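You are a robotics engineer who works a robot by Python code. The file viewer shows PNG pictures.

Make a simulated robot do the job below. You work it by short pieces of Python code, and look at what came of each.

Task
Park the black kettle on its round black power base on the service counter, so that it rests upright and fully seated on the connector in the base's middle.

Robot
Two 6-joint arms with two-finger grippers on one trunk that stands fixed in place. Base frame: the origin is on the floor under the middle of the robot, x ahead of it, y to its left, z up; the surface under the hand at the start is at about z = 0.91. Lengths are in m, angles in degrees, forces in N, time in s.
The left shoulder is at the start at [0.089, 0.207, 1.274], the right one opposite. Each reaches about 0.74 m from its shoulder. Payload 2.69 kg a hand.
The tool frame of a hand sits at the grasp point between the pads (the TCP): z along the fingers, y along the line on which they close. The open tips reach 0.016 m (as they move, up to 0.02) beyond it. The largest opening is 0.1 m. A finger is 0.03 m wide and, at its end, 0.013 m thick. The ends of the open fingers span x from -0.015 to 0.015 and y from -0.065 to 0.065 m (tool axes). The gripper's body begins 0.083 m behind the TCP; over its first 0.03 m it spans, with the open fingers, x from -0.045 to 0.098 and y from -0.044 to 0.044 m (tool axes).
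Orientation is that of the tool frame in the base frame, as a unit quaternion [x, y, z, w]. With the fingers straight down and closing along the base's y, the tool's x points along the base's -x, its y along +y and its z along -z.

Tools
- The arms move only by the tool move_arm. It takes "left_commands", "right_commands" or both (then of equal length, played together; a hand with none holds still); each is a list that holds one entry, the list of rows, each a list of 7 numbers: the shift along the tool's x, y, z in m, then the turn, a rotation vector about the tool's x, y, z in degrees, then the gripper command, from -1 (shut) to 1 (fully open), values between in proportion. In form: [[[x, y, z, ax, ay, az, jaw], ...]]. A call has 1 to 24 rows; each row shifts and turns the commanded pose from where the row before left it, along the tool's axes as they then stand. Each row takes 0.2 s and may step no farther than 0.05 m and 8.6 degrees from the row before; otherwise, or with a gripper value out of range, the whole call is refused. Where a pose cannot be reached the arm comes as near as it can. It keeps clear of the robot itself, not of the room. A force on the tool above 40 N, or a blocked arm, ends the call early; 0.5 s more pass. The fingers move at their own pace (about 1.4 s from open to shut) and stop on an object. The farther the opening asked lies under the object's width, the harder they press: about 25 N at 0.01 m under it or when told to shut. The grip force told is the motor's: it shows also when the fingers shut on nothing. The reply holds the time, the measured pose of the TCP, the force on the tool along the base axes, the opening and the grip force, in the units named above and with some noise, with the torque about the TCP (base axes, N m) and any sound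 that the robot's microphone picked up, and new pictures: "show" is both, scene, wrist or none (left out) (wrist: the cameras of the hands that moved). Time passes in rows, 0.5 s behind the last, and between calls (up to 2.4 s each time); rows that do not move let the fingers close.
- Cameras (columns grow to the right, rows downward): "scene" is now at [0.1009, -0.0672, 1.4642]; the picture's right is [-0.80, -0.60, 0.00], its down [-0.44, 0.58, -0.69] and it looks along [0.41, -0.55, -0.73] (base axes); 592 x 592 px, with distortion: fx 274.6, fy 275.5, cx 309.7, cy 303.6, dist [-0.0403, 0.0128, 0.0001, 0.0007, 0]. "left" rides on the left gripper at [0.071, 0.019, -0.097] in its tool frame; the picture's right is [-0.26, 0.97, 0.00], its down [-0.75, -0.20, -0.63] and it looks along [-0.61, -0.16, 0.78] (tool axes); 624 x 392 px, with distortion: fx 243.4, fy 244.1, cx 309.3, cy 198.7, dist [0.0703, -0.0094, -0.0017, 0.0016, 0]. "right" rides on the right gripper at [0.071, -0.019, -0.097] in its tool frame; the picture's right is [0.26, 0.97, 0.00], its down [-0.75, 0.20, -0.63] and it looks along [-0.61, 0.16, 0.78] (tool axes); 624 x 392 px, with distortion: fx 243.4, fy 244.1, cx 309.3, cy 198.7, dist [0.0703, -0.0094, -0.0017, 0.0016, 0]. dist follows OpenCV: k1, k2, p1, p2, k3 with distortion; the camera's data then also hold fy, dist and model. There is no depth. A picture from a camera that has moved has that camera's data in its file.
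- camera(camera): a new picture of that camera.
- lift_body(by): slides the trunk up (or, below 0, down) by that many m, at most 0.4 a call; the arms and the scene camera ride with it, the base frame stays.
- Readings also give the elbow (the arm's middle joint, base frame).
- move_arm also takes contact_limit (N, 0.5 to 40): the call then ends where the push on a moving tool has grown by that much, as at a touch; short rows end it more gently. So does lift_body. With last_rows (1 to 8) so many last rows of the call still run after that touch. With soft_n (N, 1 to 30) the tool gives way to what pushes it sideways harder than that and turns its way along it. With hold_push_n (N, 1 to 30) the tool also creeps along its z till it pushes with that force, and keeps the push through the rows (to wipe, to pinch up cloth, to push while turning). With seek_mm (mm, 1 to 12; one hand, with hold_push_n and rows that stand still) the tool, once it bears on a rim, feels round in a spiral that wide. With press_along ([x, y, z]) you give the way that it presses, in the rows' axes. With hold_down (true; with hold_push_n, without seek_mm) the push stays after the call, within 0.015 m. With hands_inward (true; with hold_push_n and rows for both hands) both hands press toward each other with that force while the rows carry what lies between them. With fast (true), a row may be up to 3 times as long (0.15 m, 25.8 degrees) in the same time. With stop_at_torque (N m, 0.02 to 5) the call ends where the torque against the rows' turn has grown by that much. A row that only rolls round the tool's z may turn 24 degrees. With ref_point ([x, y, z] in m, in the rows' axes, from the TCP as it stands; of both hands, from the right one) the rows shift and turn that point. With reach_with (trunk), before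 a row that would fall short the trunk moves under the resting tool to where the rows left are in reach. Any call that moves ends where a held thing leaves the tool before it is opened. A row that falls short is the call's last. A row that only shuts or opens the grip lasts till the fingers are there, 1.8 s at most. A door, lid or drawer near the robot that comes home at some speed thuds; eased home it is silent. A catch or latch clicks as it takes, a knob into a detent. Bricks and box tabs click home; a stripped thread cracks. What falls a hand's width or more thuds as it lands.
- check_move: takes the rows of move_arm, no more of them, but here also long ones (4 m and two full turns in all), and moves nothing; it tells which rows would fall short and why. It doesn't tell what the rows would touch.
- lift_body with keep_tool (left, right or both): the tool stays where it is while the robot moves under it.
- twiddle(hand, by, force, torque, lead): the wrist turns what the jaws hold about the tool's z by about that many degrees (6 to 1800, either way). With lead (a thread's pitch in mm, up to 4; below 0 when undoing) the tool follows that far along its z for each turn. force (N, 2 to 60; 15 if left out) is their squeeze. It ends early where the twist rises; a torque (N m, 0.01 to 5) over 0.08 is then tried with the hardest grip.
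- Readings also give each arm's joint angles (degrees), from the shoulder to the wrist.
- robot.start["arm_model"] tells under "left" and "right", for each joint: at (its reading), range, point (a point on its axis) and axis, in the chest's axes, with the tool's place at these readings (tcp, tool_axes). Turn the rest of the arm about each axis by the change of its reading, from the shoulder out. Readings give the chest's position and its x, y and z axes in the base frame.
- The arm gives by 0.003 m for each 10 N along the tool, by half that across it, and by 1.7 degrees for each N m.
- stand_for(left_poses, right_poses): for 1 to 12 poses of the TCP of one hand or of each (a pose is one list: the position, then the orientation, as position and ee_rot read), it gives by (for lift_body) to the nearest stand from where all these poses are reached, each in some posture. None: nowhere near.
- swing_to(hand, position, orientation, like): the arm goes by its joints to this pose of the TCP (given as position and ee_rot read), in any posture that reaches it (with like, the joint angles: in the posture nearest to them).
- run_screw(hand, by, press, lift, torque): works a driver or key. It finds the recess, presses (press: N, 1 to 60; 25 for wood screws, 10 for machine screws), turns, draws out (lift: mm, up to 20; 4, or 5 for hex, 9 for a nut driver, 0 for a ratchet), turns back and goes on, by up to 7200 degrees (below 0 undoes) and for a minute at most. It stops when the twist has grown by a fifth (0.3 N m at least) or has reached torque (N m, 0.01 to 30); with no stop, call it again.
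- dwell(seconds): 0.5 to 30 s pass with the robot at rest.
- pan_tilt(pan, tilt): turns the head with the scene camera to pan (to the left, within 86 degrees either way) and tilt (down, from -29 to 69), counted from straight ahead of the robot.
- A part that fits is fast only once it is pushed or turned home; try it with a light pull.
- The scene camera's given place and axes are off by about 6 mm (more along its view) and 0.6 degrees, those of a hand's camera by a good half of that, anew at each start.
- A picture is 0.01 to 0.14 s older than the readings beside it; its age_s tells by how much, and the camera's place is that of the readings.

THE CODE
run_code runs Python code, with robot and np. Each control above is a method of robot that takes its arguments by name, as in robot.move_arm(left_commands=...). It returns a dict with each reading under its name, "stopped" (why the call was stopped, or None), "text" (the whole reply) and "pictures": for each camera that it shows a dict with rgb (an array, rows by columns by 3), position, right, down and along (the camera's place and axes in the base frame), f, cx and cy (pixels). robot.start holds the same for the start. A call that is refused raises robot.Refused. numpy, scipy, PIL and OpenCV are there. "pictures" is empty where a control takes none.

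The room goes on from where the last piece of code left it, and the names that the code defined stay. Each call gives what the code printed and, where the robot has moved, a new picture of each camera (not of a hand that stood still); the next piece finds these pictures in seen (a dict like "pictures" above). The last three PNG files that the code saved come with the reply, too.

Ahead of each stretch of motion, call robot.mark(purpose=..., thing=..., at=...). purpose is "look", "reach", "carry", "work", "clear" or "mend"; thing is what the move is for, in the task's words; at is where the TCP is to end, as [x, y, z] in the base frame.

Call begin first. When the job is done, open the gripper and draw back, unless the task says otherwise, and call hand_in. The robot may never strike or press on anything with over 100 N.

Request:
begin()

```text
The code runs in /workdir/runs/start0.
time_s: 0.0
left_position: [0.5233, -0.061, 1.1242]
left_ee_rot: [0.0, 1.0, 0.0, 0.0]
left_force: [0.2, 0.0, -0.6]
left_torque: [0.0, 0.02, -0.03]
left_grip_width: 0.0998
left_gripper_force: 0.1
left_joint angles: [86.8, -5.6, 0.0, 35.7, -163.8, 115.1, -149.4]
left_elbow: [0.3546, 0.0967, 1.2537]
right_position: [0.2552, -0.2821, 1.1584]
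right_ee_rot: [0.0, 1.0, 0.0, 0.0]
right_force: [0.4, -0.3, -0.2]
right_torque: [0.03, -0.01, -0.02]
right_grip_width: 0.1001
right_gripper_force: 0.1
right_joint angles: [4.5, 126.4, 0.0, 131.8, -58.4, 70.2, -144.0]
right_elbow: [0.0897, -0.4405, 1.4311]
trunk travel left (down, up): [-0.815, 0.125]
chest position: [0.0004, 0.0003, 1.2578]
chest axes: [[1.0, 0.0004, -0.0001], [-0.0004, 1.0, 0.0002], [0.0001, -0.0002, 1.0]]
head pan, tilt: [-52.9, 46.7]
at 0 s; pictures: scene, right, left
```

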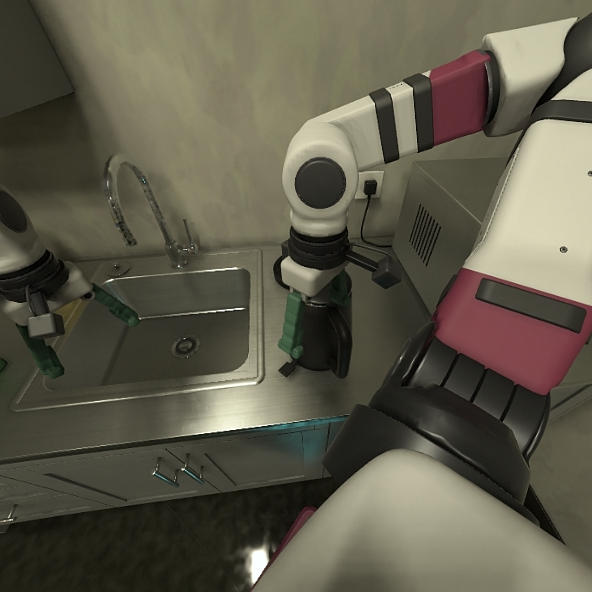

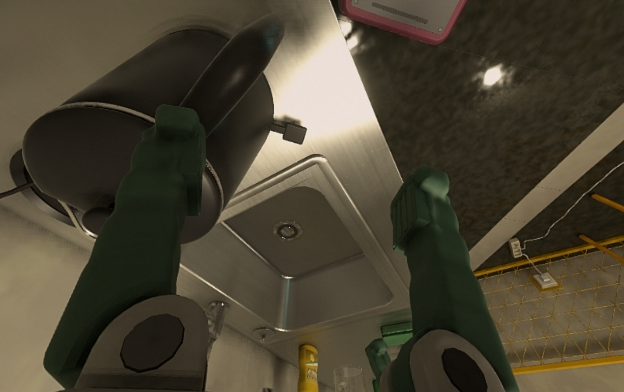

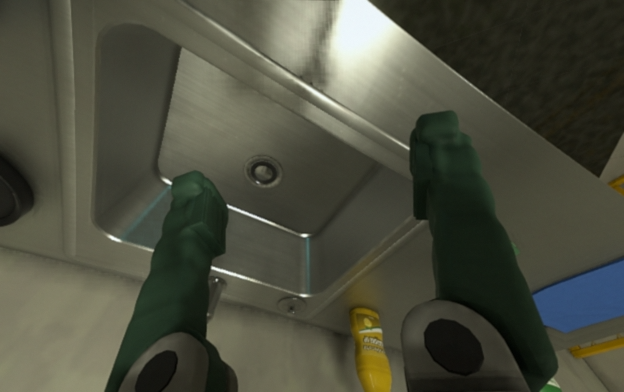

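```python
import numpy as np, cv2
from PIL import Image
S=robot.start
print(S.keys())
for k,p in S['pictures'].items():
    print(k,{a:(b if a!='rgb' else b.shape) for a,b in p.items()})
print(S['arm_model'])
def crop(p,x0,y0,x1,y1,s,name,gain=1.0):
    im=p['rgb'][y0:y1,x0:x1].astype(np.float32)
    im=255*(im/255)**(1/gain)
    im=cv2.resize(im.astype(np.uint8),None,fx=s,fy=s,interpolation=cv2.INTER_CUBIC)
    Image.fromarray(im).save(name)
crop(S['pictures']['scene'],230,160,430,400,4,'a.png',1.7)
crop(S['pictures']['right'],0,0,330,280,3,'b.png',1.7)
```

```text
dict_keys(['stopped', 'text', 'time_s', 'left_position', 'left_ee_rot', 'left_force', 'left_torque', 'left_grip_width', 'left_gripper_force', 'left_joint angles', 'left_elbow', 'right_position', 'right_ee_rot', 'right_force', 'right_torque', 'right_grip_width', 'right_gripper_force', 'right_joint angles', 'right_elbow', 'trunk travel left (down, up)', 'chest position', 'chest axes', 'head pan, tilt', 'pictures', 'arm_model'])
scene {'position': array([ 0.1009, -0.0672,  1.4642]), 'right': array([-0.7978, -0.6029,  0.    ]), 'down': array([-0.439 ,  0.5809, -0.6855]), 'along': array([ 0.4133, -0.5469, -0.7281]), 'f': 274.6, 'cx': 309.7, 'cy': 303.6, 'fy': 275.5, 'dist': array([-0.0403,  0.0128,  0.0001,  0.0007,  0.    ]), 'model': 'radial', 'age_s': 0.085, 'rgb': (592, 592, 3)}
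right {'position': array([ 0.1826, -0.3023,  1.2551]), 'right': array([-0.2589,  0.9659,  0.0015]), 'down': array([0.7512, 0.2004, 0.629 ]), 'along': array([ 0.6072,  0.164 , -0.7775]), 'f': 243.4, 'cx': 309.3, 'cy': 198.7, 'fy': 244.1, 'dist': array([ 0.0703, -0.0094, -0.0017,  0.0016,  0.    ]), 'model': 'radial', 'age_s': 0.087, 'rgb': (392, 624, 3)}
left {'position': array([ 0.4521, -0.042 ,  1.2214]), 'right': array([ 2.565e-01,  9.666e-01, -9.000e-04]), 'down': array([ 0.7504, -0.1986,  0.6304]), 'along': array([ 0.6092, -0.1623, -0.7762]), 'f': 243.4, 'cx': 309.3, 'cy': 198.7, 'fy': 244.1, 'dist': array([ 0.0703, -0.0094, -0.0017,  0.0016,  0.    ]), 'model': 'radial', 'age_s': 0.074, 'rgb': (392, 624, 3)}
{'left': {'at': [86.82, -5.6, 0.0, 35.7, -163.8, 115.06, -149.38], 'range': [[-66.0, 170.0], [-23.0, 147.0], [0.0, 0.0], [2.0, 144.0], [-164.0, 164.0], [-115.0, 115.0], [-172.0, 172.0]], 'point': [[0.0698, 0.1482, 0.0], [0.0888, 0.2072, 0.0172], [0.1682, 0.1766, 0.0031], [0.3551, 0.097, -0.0035], [0.4274, 0.0632, 0.0045], [0.5232, -0.0595, 0.0724], [0.5232, -0.0595, 0.0174]], 'axis': [[0.0, -0.9554, -0.2953], [0.0553, -0.2949, 0.9539], [0.0, 0.0, 0.0], [-0.3867, -0.8872, -0.2518], [-0.7799, 0.4603, -0.4241], [0.5087, 0.861, -0.0008], [-0.0001, 0.001, 1.0]], 'slides': [False, False, False, False, False, False, False], 'tcp': [0.5233, -0.0597, -0.1326], 'tool_axes': [[-1.0, -0.0009, -0.0001], [-0.0009, 1.0, -0.001], [0.0001, -0.001, -1.0]]}, 'right': {'at': [4.52, 126.45, 0.0, 131.79, -58.43, 70.17, -143.97], 'range': [[-66.0, 170.0], [-23.0, 147.0], [0.0, 0.0], [2.0, 144.0], [-164.0, 164.0], [-115.0, 115.0], [-172.0, 172.0]], 'point': [[0.0698, -0.1478, 0.0001], [0.0713, -0.212, 0.0002], [0.0691, -0.2814, 0.0514], [0.0913, -0.4428, 0.1729], [0.1663, -0.4172, 0.1609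], [0.2545, -0.2826, 0.1066], [0.2545, -0.2826, 0.0516]], 'axis': [[0.0, -0.9553, 0.2957], [-0.9969, -0.0233, -0.0754], [0.0, 0.0, 0.0], [-0.0745, 0.5934, 0.8015], [0.7606, 0.5536, -0.3391], [-0.5885, 0.8085, -0.0001], [0.0002, 0.0, -1.0]], 'slides': [False, False, False, False, False, False, False], 'tcp': [0.2546, -0.2826, -0.0984], 'tool_axes': [[-1.0, -0.0003, -0.0002], [-0.0003, 1.0, 0.0], [0.0002, 0.0, -1.0]]}}
at 0 s; pictures: a.png, b.png
```

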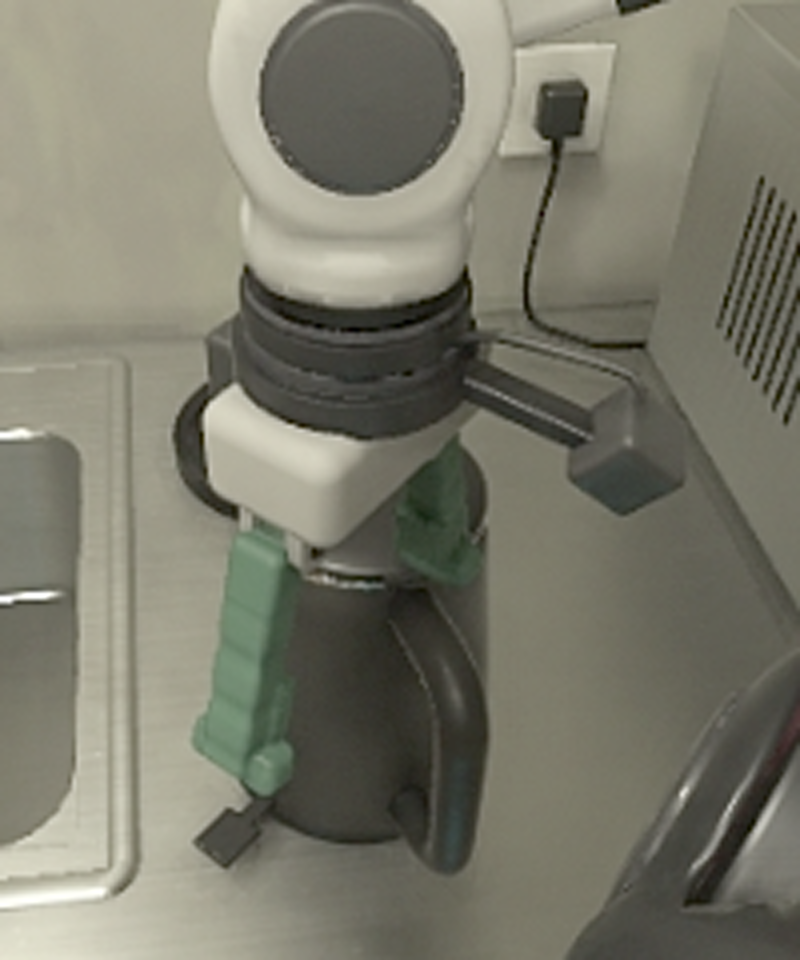

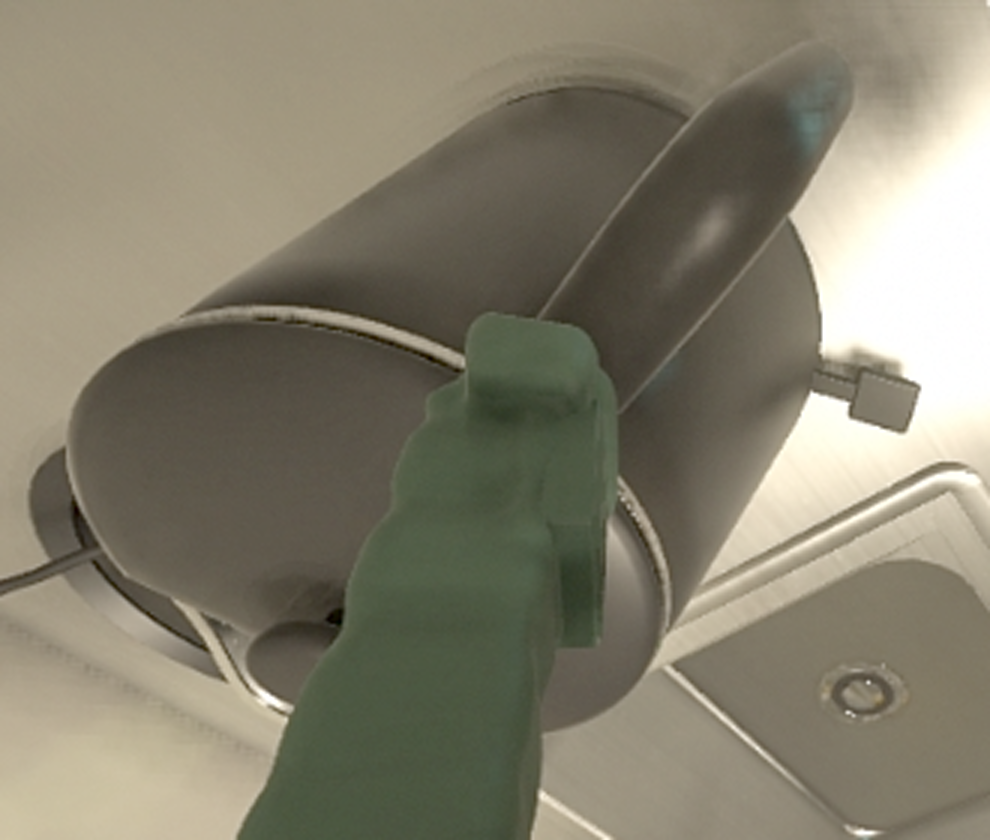

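```python
from scipy.spatial.transform import Rotation as R
from scipy.optimize import least_squares
np.set_printoptions(precision=4,suppress=True)
def Kd(p): return np.array([[p['f'],0,p['cx']],[0,p['fy'],p['cy']],[0,0,1.]]),np.array(p['dist'],float)
def Rm(p): return np.stack([p['right'],p['down'],p['along']],1)
def ray(p,u,v):
    K,d=Kd(p)
    n=cv2.undistortPointsIter(np.array([[[u,v]]],float),K,d,None,None,(3,100,1e-9))[0,0]
    r=Rm(p)@np.array([n[0],n[1],1]); return r/np.linalg.norm(r)
def onz(p,u,v,z):
    r=ray(p,u,v); o=np.array(p['position']); return o+r*(z-o[2])/r[2]
def proj(p,X):
    X=np.atleast_2d(X); K,d=Kd(p)
    c=(X-np.array(p['position']))@Rm(p)
    return cv2.projectPoints(c.astype(float),np.zeros(3),np.zeros(3),K,d)[0][:,0]
def tri(obs):
    A=np.zeros((3,3));b=np.zeros(3)
    for p,u,v in obs:
        r=ray(p,u,v);M=np.eye(3)-np.outer(r,r);A+=M;b+=M@np.array(p['position'])
    X=np.linalg.solve(A,b)
    return X,[np.round(proj(p,X)[0]-[u,v],1) for p,u,v in obs]
sc,ri,le=[S['pictures'][k] for k in('scene','right','left')]
print('drain',tri([(sc,185.5,346.5),(ri,287.5,231),(le,263.5,171)]))
print('switch',tri([(sc,230+227/4,160+838/4),(ri,885/3,400/3)]))
for u,v in [(510,100),(560,88),(600,86),(650,95),(690,112),(790,220),(812,270),(821,330),(815,370)]:
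    print('bottom r',onz(ri,u/3,v/3,0.91))
for u,v in [(275,812),(310,832),(350,841),(390,838)]:
    print('bottom s',onz(sc,230+u/4,160+v/4,0.91))
for u,v in [(205,385),(180,415),(174,445),(185,485),(215,510),(235,518)]:
    print('base s',onz(sc,230+u/4,160+v/4,0.92))
for u,v in [(60,450),(35,475),(28,505),(45,560),(90,610),(150,655),(215,680)]:
    print('base r',onz(ri,u/3,v/3,0.92))
for u,v in [(0,155),(20,172),(33,195),(30,210),(15,222),(0,226)]:
    print('base l',onz(le,u,v,0.92))
crop(le,0,120,120,260,6,'a.png',2)
```

```text
drain (array([ 0.7223, -0.2249,  0.7377]), [array([-0.8, -1.1]), array([ 0.2, -0.9]), array([-0. , -0.6])])
switch (array([ 0.3289, -0.2833,  0.9246]), [array([-0.4, -0.4]), array([ 0.3, -0.9])])
bottom r [ 0.2593 -0.4465  0.91  ]
bottom r [ 0.2501 -0.4282  0.91  ]
bottom r [ 0.2452 -0.4138  0.91  ]
bottom r [ 0.2428 -0.3958  0.91  ]
bottom r [ 0.2439 -0.381   0.91  ]
bottom r [ 0.2701 -0.3389  0.91  ]
bottom r [ 0.287  -0.3269  0.91  ]
bottom r [ 0.3115 -0.3188  0.91  ]
bottom r [ 0.331  -0.3185  0.91  ]
bottom s [ 0.3225 -0.3185  0.91  ]
bottom s [ 0.2985 -0.3204  0.91  ]
bottom s [ 0.277  -0.3294  0.91  ]
bottom s [ 0.26   -0.3446  0.91  ]
base s [ 0.6109 -0.5884  0.92  ]
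base s [ 0.6011 -0.5473  0.92  ]
base s [ 0.5802 -0.5174  0.92  ]
base s [ 0.543  -0.4885  0.92  ]
base s [ 0.5078 -0.4816  0.92  ]
base s [ 0.4909 -0.4839  0.92  ]
base r [ 0.4659 -0.6567  0.92  ]
base r [ 0.4846 -0.6733  0.92  ]
base r [ 0.5054 -0.6841  0.92  ]
base r [ 0.5426 -0.6914  0.92  ]
base r [ 0.5765 -0.6842  0.92  ]
base r [ 0.6078 -0.6667  0.92  ]
base r [ 0.6223 -0.6388  0.92  ]
base l [ 0.515  -0.4783  0.92  ]
base l [ 0.5414 -0.4799  0.92  ]
base l [ 0.5776 -0.5009  0.92  ]
base l [ 0.6001 -0.532   0.92  ]
base l [ 0.6148 -0.5768  0.92  ]
base l [ 0.6161 -0.6066  0.92  ]
at 0 s; pictures: a.png
```

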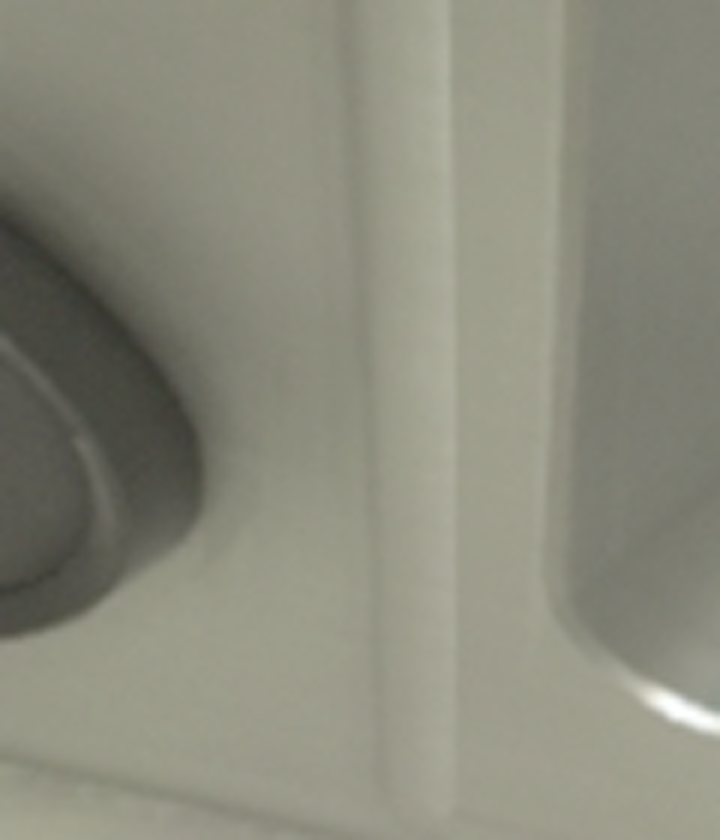

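```python
def circfit(obs,x0,fixz=None):
    # obs: (p,u,v) on a horizontal circle
    def res(x):
        z=fixz if fixz is not None else x[3]
        out=[]
        t=np.linspace(0,2*np.pi,1440)
        C=np.stack([x[0]+x[2]*np.cos(t),x[1]+x[2]*np.sin(t),z+0*t],1)
        for p,u,v in obs:
            P=onz(p,u,v,z); d=P[:2]-x[:2]; n=np.linalg.norm(d)
            Q=np.r_[x[:2]+d/n*x[2],z]
            tq=np.r_[-d[1],d[0],0]/n
            a=proj(p,np.array([Q,Q+tq*1e-3])); tt=a[1]-a[0]; tt/=np.linalg.norm(tt)
            e=np.array([u,v])-a[0]
            out.append(e[0]*tt[1]-e[1]*tt[0])
        return out
    r=least_squares(res,x0,x_scale=0.01); return r.x,np.round(r.fun,1)
ob=[(ri,u/3,v/3) for u,v in [(510,100),(560,88),(600,86),(650,95),(690,112),(790,220),(812,270),(821,330),(815,370)]]
os_=[(sc,230+u/4,160+v/4) for u,v in [(275,812),(310,832),(350,841),(390,838)]]
print(circfit(ob,[.32,-.4,.08],0.91)); print(circfit(ob+os_,[.32,-.4,.08,.91]))
ring=[(ri,u/3,v/3) for u,v in [(170,323),(220,313),(280,313),(340,320),(400,337),(460,362),(625,492),(650,535),(665,585),(668,620)]]
rs=[(sc,230+u/4,160+v/4) for u,v in [(305,577),(345,582),(385,582),(484,535)]]
print(circfit(ring+rs,[.32,-.4,.07,1.1]))
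for z in (1.08,1.1,1.12,1.13): print(z,circfit(ring,[.32,-.4,.07],z))
print('handle low',tri([(sc,230+450/4,160+858/4),(ri,820/3,62/3)]))
print('handle blue',tri([(sc,230+459/4,160+795/4),(ri,812/3,110/3)]))
print('counter edge',onz(sc,0,461,.91),onz(sc,340,416,.91),onz(ri,330,0,.91),onz(ri,400,180,.91))
print('wall',onz(sc,100,258,.91),onz(sc,280,245,.91),onz(sc,380,237,.91))
print('mw',onz(sc,392,247,.91),onz(sc,428,318,.91))
crop(sc,270,270,370,390,8,'a.png',2.0)
crop(ri,150,0,320,160,6,'b.png',2.0)
```

```text
(array([ 0.3226, -0.3977,  0.0795]), array([-0.6,  0.9,  0.5, -0.4, -0.9,  0.5,  0.2, -0.1, -0.1]))
(array([ 0.3238, -0.3986,  0.08  ,  0.9059]), array([-0.7,  0.9,  0.5, -0.3, -0.8,  0.6,  0.2, -0.2, -0.3,  0.7,  0. ,
       -0.4, -0.5]))
(array([ 0.3329, -0.4034,  0.0647,  1.0946]), array([-0.2,  0.3,  0.7,  0.1,  0.1,  0.1, -0.2,  0.2,  0.5, -0.2, -0.6,
       -0.2, -0.6, -2.8]))
1.08 (array([ 0.3469, -0.4127,  0.0708]), array([-0.3,  0.1,  0.5, -0.1, -0.1, -0.1, -0.3,  0.1,  0.5, -0.2]))
1.1 (array([ 0.3281, -0.4001,  0.0627]), array([-0.3,  0.1,  0.5, -0.1, -0.1, -0.1, -0.3,  0.1,  0.5, -0.2]))
1.12 (array([ 0.3094, -0.3875,  0.0546]), array([-0.3,  0.1,  0.5, -0.1, -0.1, -0.1, -0.3,  0.1,  0.5, -0.2]))
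1.13 (array([ 0.3   , -0.3812,  0.0506]), array([-0.3,  0.1,  0.5, -0.1, -0.1, -0.1, -0.3,  0.1,  0.5, -0.2]))
handle low (array([ 0.2129, -0.3297,  0.959 ]), [array([1. , 0.4]), array([0.3, 3. ])])
handle blue (array([ 0.2143, -0.3246,  1.0251]), [array([-0.1, -0. ]), array([-0. , -0.3])])
counter edge [0.6319 0.1774 0.91  ] [ 0.1802 -0.2732  0.91  ] [ 0.1828 -0.279   0.91  ] [ 0.3731 -0.0911  0.91  ]
wall [ 1.1066 -0.2251  0.91  ] [ 0.6661 -0.6437  0.91  ] [ 0.4115 -0.899   0.91  ]
mw [ 0.3501 -0.8687  0.91  ] [ 0.1331 -0.6312  0.91  ]
at 0 s; pictures: a.png, b.png
```

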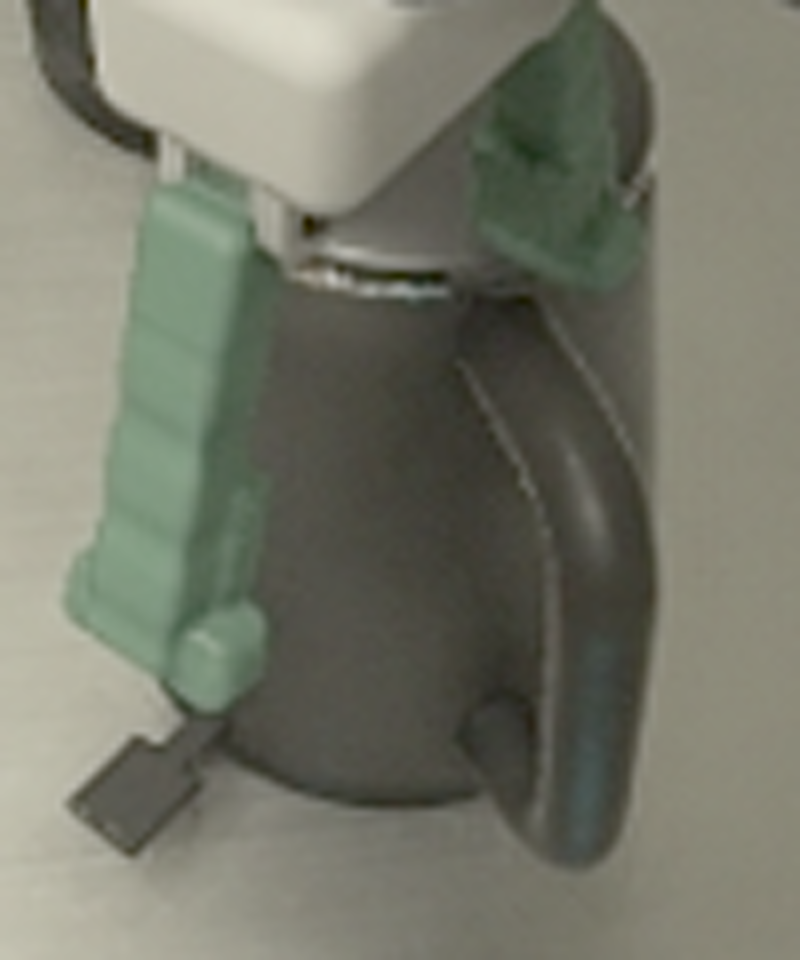

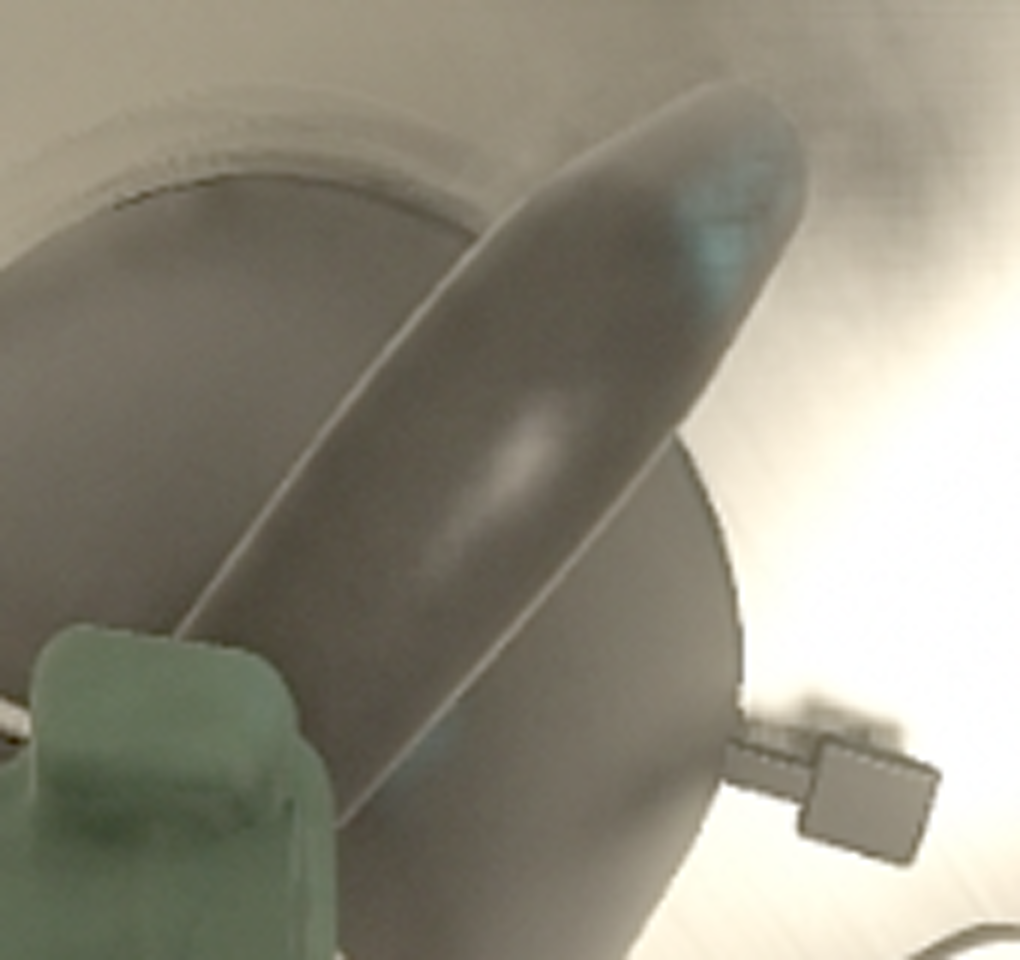

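```python
C=np.array([0.3232,-0.3982])
def onplane(p,u,v,ang,off=0):
    a=np.radians(ang); e=np.array([np.cos(a),np.sin(a),0]); n=np.array([-e[1],e[0],0])
    r=ray(p,u,v); o=np.array(p['position']); c=np.r_[C,0]+off*n
    X=o+r*((c-o)@n)/(r@n); return np.array([(X-c)@e,X[2]])
for ang in (146,148,150):
    print(ang,[onplane(sc,270+u/8,270+v/8,ang).round(3).tolist() for u,v in [(498,315),(530,385),(570,450),(598,530),(604,600),(597,700),(588,780),(575,830),(530,790),(495,725)]])
# angle of handle from right camera
for u,v in [(180,635),(340,825),(480,238),(675,430),(330,425),(510,635),(700,95),(803,200)]:
    for z in (0.97,1.05,1.09):
        P=onz(ri,150+u/6,v/6,z); d=P[:2]-C; e=np.array([np.cos(np.radians(147)),np.sin(np.radians(147))])
        print((u,v),z,'rad %.3f lat %.4f'%(d@e,e[0]*d[1]-e[1]*d[0]),end=' | ')
    print()
AM=S['arm_model']
def fk(q,side='right',chest=np.array([0.0004,0.0003,1.2578]),full=False):
    m=AM[side]; T=np.eye(4); pts=[]
    for i in range(7):
        ax=np.array(m['axis'][i]); pt=np.array(m['point'][i])
        pts.append(T[:3,:3]@pt+T[:3,3]+chest)
        if np.linalg.norm(ax)<.5: continue
        Ri=R.from_rotvec(ax/np.linalg.norm(ax)*np.radians(q[i]-m['at'][i])).as_matrix()
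        Ti=np.eye(4);Ti[:3,:3]=Ri;Ti[:3,3]=pt-Ri@pt; T=T@Ti
    p=T[:3,:3]@np.array(m['tcp'])+T[:3,3]+chest; Rr=T[:3,:3]@np.array(m['tool_axes']).T
    return (p,Rr,np.array(pts)) if full else (p,Rr)
def ik(p,Rr,q0,side='right',chest=np.array([0.0004,0.0003,1.2578])):
    idx=[0,1,3,4,5,6]; rg=np.array(AM[side]['range'])[idx]
    def f(x):
        q=np.zeros(7);q[idx]=x; a,b=fk(q,side,chest)
        return np.r_[(a-p)*100,R.from_matrix(b@Rr.T).as_rotvec()*20]
    r=least_squares(f,np.clip(np.array(q0)[idx],rg[:,0]+.01,rg[:,1]-.01),bounds=(rg[:,0],rg[:,1]))
    q=np.zeros(7);q[idx]=r.x; return q,np.linalg.norm(r.fun)
def ori(head,pitch):
    # fingers point along heading 'head', 'pitch' deg below horizontal; camera on the near/lower side
    h=np.array([np.cos(np.radians(head)),np.sin(np.radians(head)),0]); up=np.array([0,0,1.])
    c,s=np.cos(np.radians(pitch)),np.sin(np.radians(pitch))
    z=c*h-s*up; x=-s*h-c*up; return np.stack([x,np.cross(z,x),z],1)
q0=S['right_joint angles']
for dz in (0,0.12):
  ch=np.array([0.0004,0.0003,1.2578+dz])
  for pitch in (90,75,60,45,30,15):
    q,e=ik(np.array([0.222,-0.332,1.05]),ori(-33,pitch),q0,chest=ch)
    q2,e2=ik(np.array([0.429,-0.509,1.08]),ori(-33,pitch),q,chest=ch)
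    print(dz,pitch,q.round(0),round(e,2),fk(q,chest=ch,full=True)[2][3].round(2),q2.round(0),round(e2,2),fk(q2,chest=ch,full=True)[2][3].round(2))
```

```text
146 [[0.06, 1.086], [0.08, 1.083], [0.102, 1.086], [0.119, 1.079], [0.126, 1.062], [0.13, 1.028], [0.133, 0.995], [0.131, 0.968], [0.105, 0.946], [0.081, 0.941]]
148 [[0.056, 1.081], [0.075, 1.077], [0.096, 1.078], [0.113, 1.069], [0.12, 1.051], [0.124, 1.015], [0.126, 0.982], [0.124, 0.954], [0.099, 0.934], [0.076, 0.932]]
150 [[0.053, 1.077], [0.071, 1.071], [0.091, 1.07], [0.107, 1.059], [0.114, 1.041], [0.118, 1.004], [0.12, 0.969], [0.118, 0.941], [0.094, 0.923], [0.072, 0.924]]
(180, 635) 0.97 rad -0.003 lat 0.0221 | (180, 635) 1.05 rad 0.046 lat 0.0148 | (180, 635) 1.09 rad 0.070 lat 0.0112 | 
(340, 825) 0.97 rad -0.013 lat -0.0185 | (340, 825) 1.05 rad 0.038 lat -0.0144 | (340, 825) 1.09 rad 0.064 lat -0.0123 | 
(480, 238) 0.97 rad 0.091 lat 0.0220 | (480, 238) 1.05 rad 0.113 lat 0.0147 | (480, 238) 1.09 rad 0.124 lat 0.0111 | 
(675, 430) 0.97 rad 0.094 lat -0.0163 | (675, 430) 1.05 rad 0.115 lat -0.0128 | (675, 430) 1.09 rad 0.126 lat -0.0111 | 
(330, 425) 0.97 rad 0.049 lat 0.0232 | (330, 425) 1.05 rad 0.083 lat 0.0156 | (330, 425) 1.09 rad 0.100 lat 0.0118 | 
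(510, 635) 0.97 rad 0.044 lat -0.0182 | (510, 635) 1.05 rad 0.079 lat -0.0142 | (510, 635) 1.09 rad 0.097 lat -0.0122 | 
(700, 95) 0.97 rad 0.131 lat 0.0104 | (700, 95) 1.05 rad 0.142 lat 0.0064 | (700, 95) 1.09 rad 0.147 lat 0.0044 | 
(803, 200) 0.97 rad 0.133 lat -0.0089 | (803, 200) 1.05 rad 0.144 lat -0.0075 | (803, 200) 1.09 rad 0.149 lat -0.0068 | 
0 90 [ -15.  109.    0.  135.  -87.   69. -104.] 1.3 [ 0.09 -0.49  1.35] [  36.   70.    0.   59. -122.  112. -166.] 0.0 [ 0.21 -0.47  1.21]
0 75 [ -21.  125.    0.  144. -103.   52.  -84.] 1.78 [ 0.12 -0.45  1.41] [ -51.  138.    0.   79.  -31.   37. -172.] 0.26 [ 0.19 -0.42  1.41]
0 60 [ -23.  129.    0.  144. -112.   49.  -75.] 5.24 [ 0.13 -0.44  1.42] [   6.   88.    0.   93. -110.   72. -141.] 0.0 [ 0.11 -0.5   1.25]
0 45 [ -20.  120.    0.  144. -120.   57.  -76.] 9.05 [ 0.11 -0.46  1.39] [  -7.   97.    0.  105. -123.   54. -118.] 0.0 [ 0.09 -0.5   1.29]
0 30 [ -19.  108.    0.  144. -133.   66.  -78.] 12.78 [ 0.09 -0.49  1.34] [ -13.   97.    0.  117. -152.   55.  -94.] 0.0 [ 0.08 -0.5   1.29]
0 15 [ -27.   85.    0.  144. -164.   70.  -87.] 15.75 [ 0.04 -0.5   1.24] [ -11.   92.    0.  121. -164.   60.  -91.] 2.78 [ 0.08 -0.5   1.26]
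0.12 90 [ -18.   68.    0.  129. -117.   89. -117.] 0.0 [ 0.03 -0.48  1.27] [  27.   61.    0.   55. -126.   97. -169.] 0.0 [ 0.2  -0.45  1.27]
0.12 75 [ -24.   67.    0.  141. -135.   86. -108.] 0.0 [ 0.01 -0.48  1.27] [  14.   65.    0.   74. -122.   82. -157.] 0.0 [ 0.15 -0.47  1.27]
0.12 60 [ -31.   62.    0.  144. -153.   80. -108.] 2.03 [-0.02 -0.46  1.26] [   3.   69.    0.   89. -128.   67. -144.] 0.0 [ 0.11 -0.48  1.28]
0.12 45 [ -36.   60.    0.  144. -164.   71. -108.] 4.71 [-0.04 -0.45  1.26] [  -6.   69.    0.  100. -145.   56. -129.] 0.0 [ 0.08 -0.48  1.27]
0.12 30 [ -35.   64.    0.  144. -164.   70. -106.] 9.02 [-0.03 -0.46  1.27] [ -11.   67.    0.  106. -164.   49. -116.] 1.01 [ 0.06 -0.48  1.26]
0.12 15 [ -32.   66.    0.  144. -164.   70. -105.] 13.65 [-0.02 -0.47  1.28] [ -12.   68.    0.  102. -164.   39. -116.] 5.62 [ 0.06 -0.48  1.27]
at 0 s; pictures: none, as the robot has not moved
```

```python
e147=np.array([np.cos(np.radians(147)),np.sin(np.radians(147))])
G=np.r_[C+0.087*e147,1.07]
B=np.array([0.53,-0.575])
for dz in (0,0.04,0.08,0.12):
  ch=np.array([0.0004,0.0003,1.2578+dz])
  for pitch in (90,80):
    q,e=ik(G,ori(-33,pitch),q0,chest=ch); print(dz,pitch,q.round(0),round(e,2),end=' ')
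    q,e=ik(G+[0,0,.06],ori(-33,pitch),q,chest=ch); print(q.round(0),round(e,2),end=' ')
    for hd in (-33,-50):
        eh=np.array([np.cos(np.radians(hd)),np.sin(np.radians(hd))])
        q2,e2=ik(np.r_[B-0.087*eh,1.10],ori(hd,pitch),[20,65,0,60,-125,95,-150],chest=ch); print(q2.round(0),round(e2,2),end=' ')
    print()
# finger shape: overlay a tool-frame grid on the inner face of the -y finger and the +y finger
def pose(r,side='right'): return np.array(r[side+'_position']),R.from_quat(r[side+'_ee_rot']).as_matrix()
def overlay(p,box,s,name,lines,gain=1.7):
    x0,y0,x1,y1=box
    im=255*(p['rgb'][y0:y1,x0:x1].astype(np.float32)/255)**(1/gain)
    im=cv2.resize(im.astype(np.uint8),None,fx=s,fy=s,interpolation=cv2.INTER_CUBIC)
    for L,col in lines:
        uv=(proj(p,np.array(L))-[x0,y0]+0.5)*s-0.5
        cv2.polylines(im,[np.round(uv*16).astype(np.int32)],False,col,1,cv2.LINE_AA,4)
    Image.fromarray(im).save(name)
p,Rr=pose(S)
Ls=[]
for y in(-.05,.05):
    for z in (0.016,0,-0.02,-0.04,-0.06):
        Ls.append(([p+Rr@[x,y,z] for x in np.linspace(-.015,.015,5)],(255,0,0)))
    for x in(-.015,.015):
        Ls.append(([p+Rr@[x,y,z] for z in np.linspace(-.06,.016,9)],(255,255,0)))
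overlay(ri,(40,80,520,392),2,'a.png',Ls)
overlay(sc,(265,255,375,375),8,'b.png',Ls)
p,Rr=pose(S,'left')
Ls=[]
for y in(-.05,.05):
    for z in (0.016,0,-0.02,-0.04,-0.06):
        Ls.append(([p+Rr@[x,y,z] for x in np.linspace(-.015,.015,5)],(255,0,0)))
    for x in(-.015,.015):
        Ls.append(([p+Rr@[x,y,z] for z in np.linspace(-.06,.016,9)],(255,255,0)))
overlay(sc,(0,260,150,390),7,'c.png',Ls)
```

```text
0 90 [ -10.  107.    0.  126.  -82.   75. -113.] 1.43 [   7.  105.    0.  124.  -74.   93. -112.] 2.43 [  46.   68.    0.   49. -131.  112. -172.] 0.84 [  52.   64.    0.   45. -137.  113. -157.] 0.0 
0 80 [ -9. 112.   0. 136. -92.  70. -99.] 1.83 [  11.  106.    0.  134.  -81.   90. -101.] 2.93 [  38.   71.    0.   60. -123.  104. -167.] 0.0 [  43.   67.    0.   61. -131.  109. -148.] 0.0 
0.04 90 [ -21.  109.    0.  126.  -86.   62. -114.] 0.21 [  -4.  106.    0.  126.  -79.   81. -113.] 1.87 [  42.   66.    0.   49. -130.  107. -172.] 0.72 [  47.   62.    0.   45. -135.  108. -157.] 0.0 
0.04 80 [ -23.  116.    0.  135. -100.   55.  -97.] 0.52 [  -2.  110.    0.  136.  -88.   77. -100.] 2.31 [  33.   69.    0.   61. -123.   99. -166.] 0.0 [  38.   64.    0.   61. -131.  104. -148.] 0.0 
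0.08 90 [ -13.   85.    0.  126. -101.   82. -115.] 0.0 [ -15.  108.    0.  127.  -84.   69. -114.] 0.87 [  38.   63.    0.   48. -130.  102. -172.] 0.78 [  43.   60.    0.   44. -135.  103. -157.] 0.0 
0.08 80 [ -17.   91.    0.  134. -111.   75. -104.] 0.0 [-16. 114.   0. 136. -96.  62. -98.] 1.24 [  30.   66.    0.   60. -125.   94. -167.] 0.0 [  34.   62.    0.   60. -133.   99. -148.] 0.0 
0.12 90 [ -13.   73.    0.  123. -111.   88. -120.] 0.0 [ -15.   94.    0.  126.  -95.   76. -114.] 0.0 [  35.   60.    0.   47. -131.   97. -172.] 1.01 [  41.   57.    0.   41. -136.   97. -158.] 0.0 
0.12 80 [ -17.   75.    0.  132. -120.   83. -111.] 0.0 [ -20.  103.    0.  135. -105.   65. -101.] 0.0 [  27.   63.    0.   58. -127.   90. -168.] 0.0 [  32.   59.    0.   58. -134.   93. -149.] 0.0
at 0 s; pictures: a.png, b.png, c.png
```

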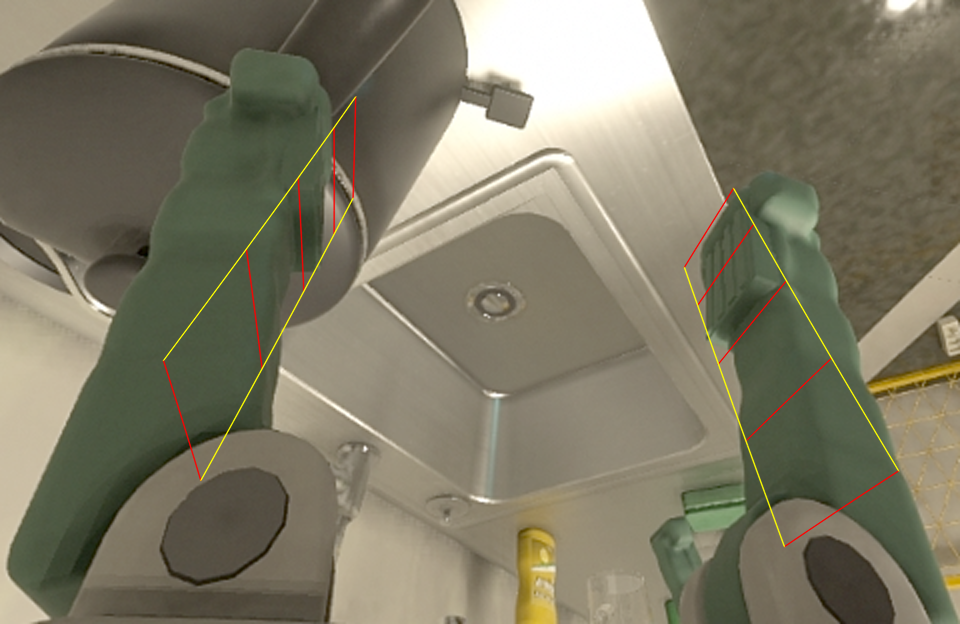

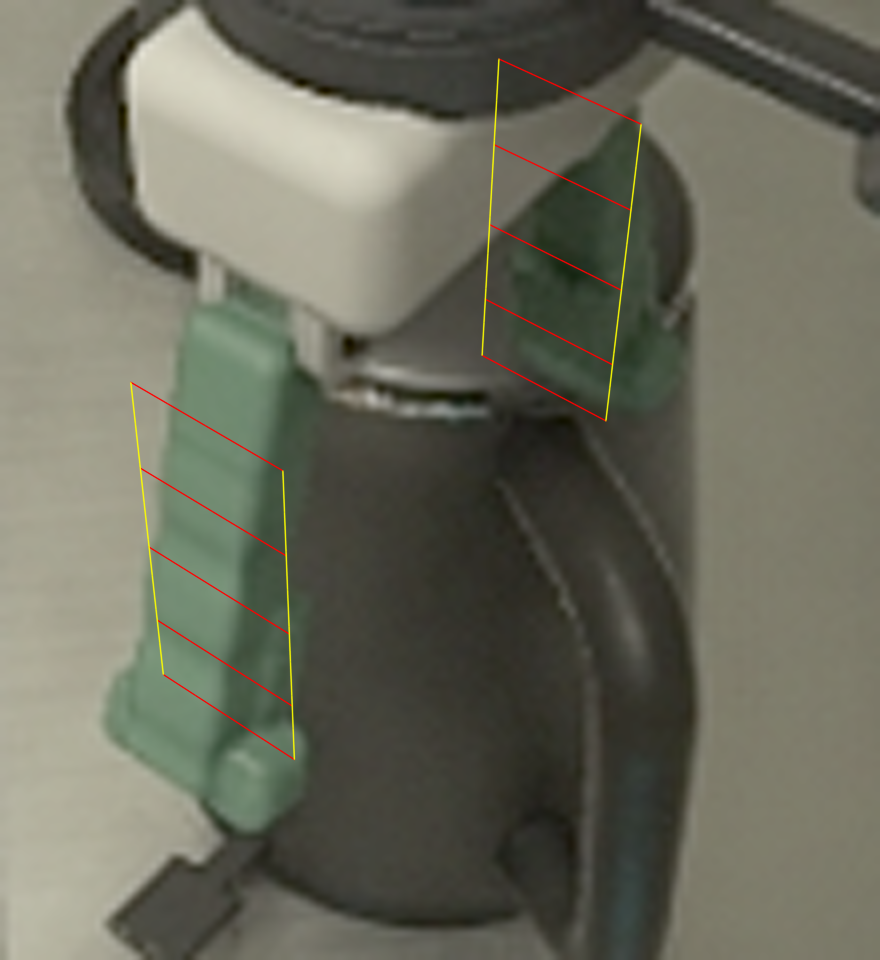

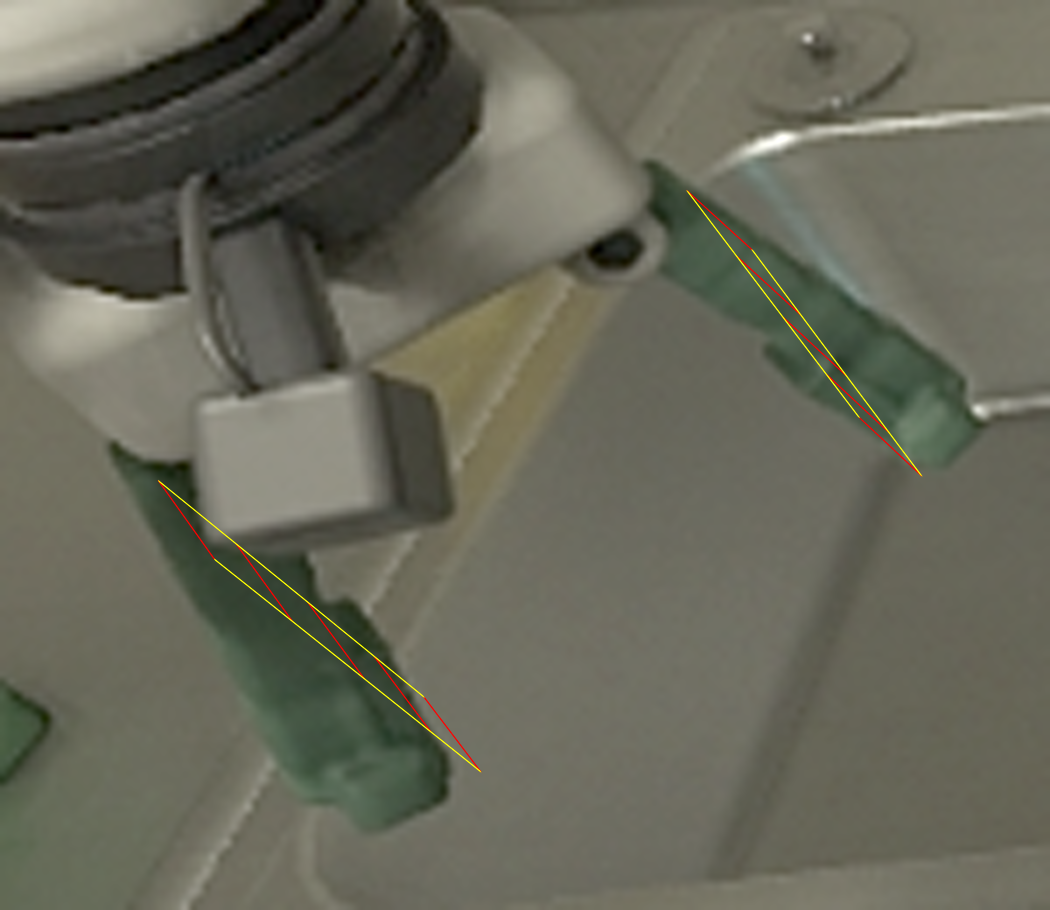

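```python
robot.mark(purpose="reach",thing="black kettle",at=[0.255,-0.282,1.278])
r=robot.lift_body(by=0.12)
print(r['text'])
```

```text
time_s: 2.0
left_position: [0.5245, -0.0621, 1.2434]
left_ee_rot: [0.0, 1.0, 0.0, 0.0]
left_force: [0.0, 0.4, 0.0]
left_torque: [0.0, -0.01, 0.0]
left_grip_width: 0.0998
left_gripper_force: 0.2
left_joint angles: [87.0, -5.6, 0.0, 35.4, -163.8, 114.9, -149.4]
left_elbow: [0.3559, 0.0946, 1.3731]
right_position: [0.2546, -0.283, 1.2767]
right_ee_rot: [0.0, 1.0, 0.0, 0.0]
right_force: [-0.1, 0.6, -0.9]
right_torque: [-0.01, 0.05, -0.03]
right_grip_width: 0.1001
right_gripper_force: 0.0
right_joint angles: [4.5, 126.5, 0.0, 131.8, -58.4, 70.1, -144.0]
right_elbow: [0.094, -0.4447, 1.5498]
trunk travel left (down, up): [-0.935, 0.005]
chest position: [0.0004, -0.0004, 1.3771]
chest axes: [[1.0, 0.0, -0.0004], [0.0, 1.0, 0.0002], [0.0004, -0.0002, 1.0]]
head pan, tilt: [-52.9, 46.7]
at 2 s; pictures: scene, right, left
```

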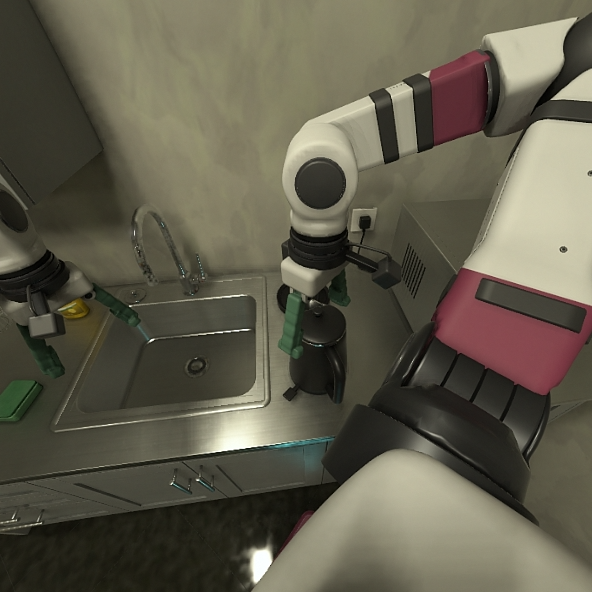

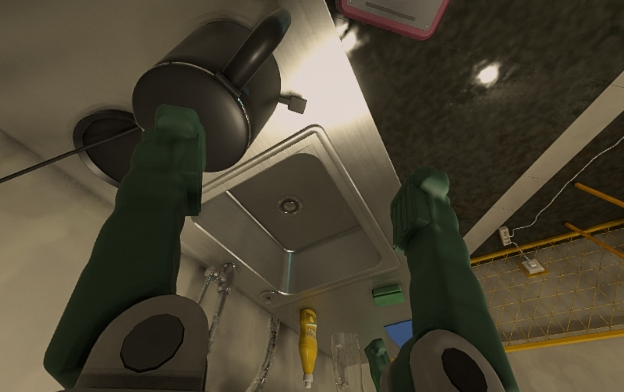

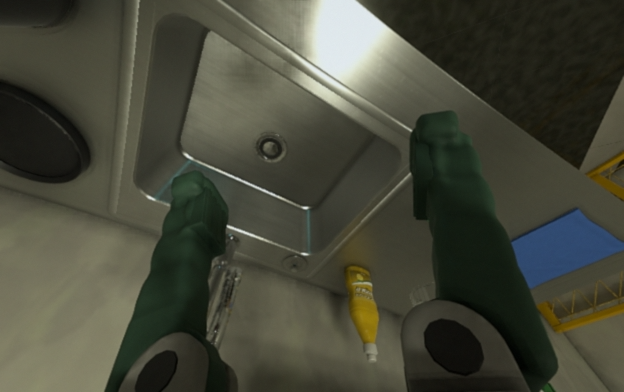

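```python
P1=dict(seen); r1=r
crop(P1['right'],0,70,180,210,6,'a.png',2.0)
crop(P1['left'],0,60,130,210,6,'b.png',2.0)
crop(P1['scene'],260,200,420,410,5,'c.png',2.0)
```

```text
at 2 s; pictures: a.png, b.png, c.png
```

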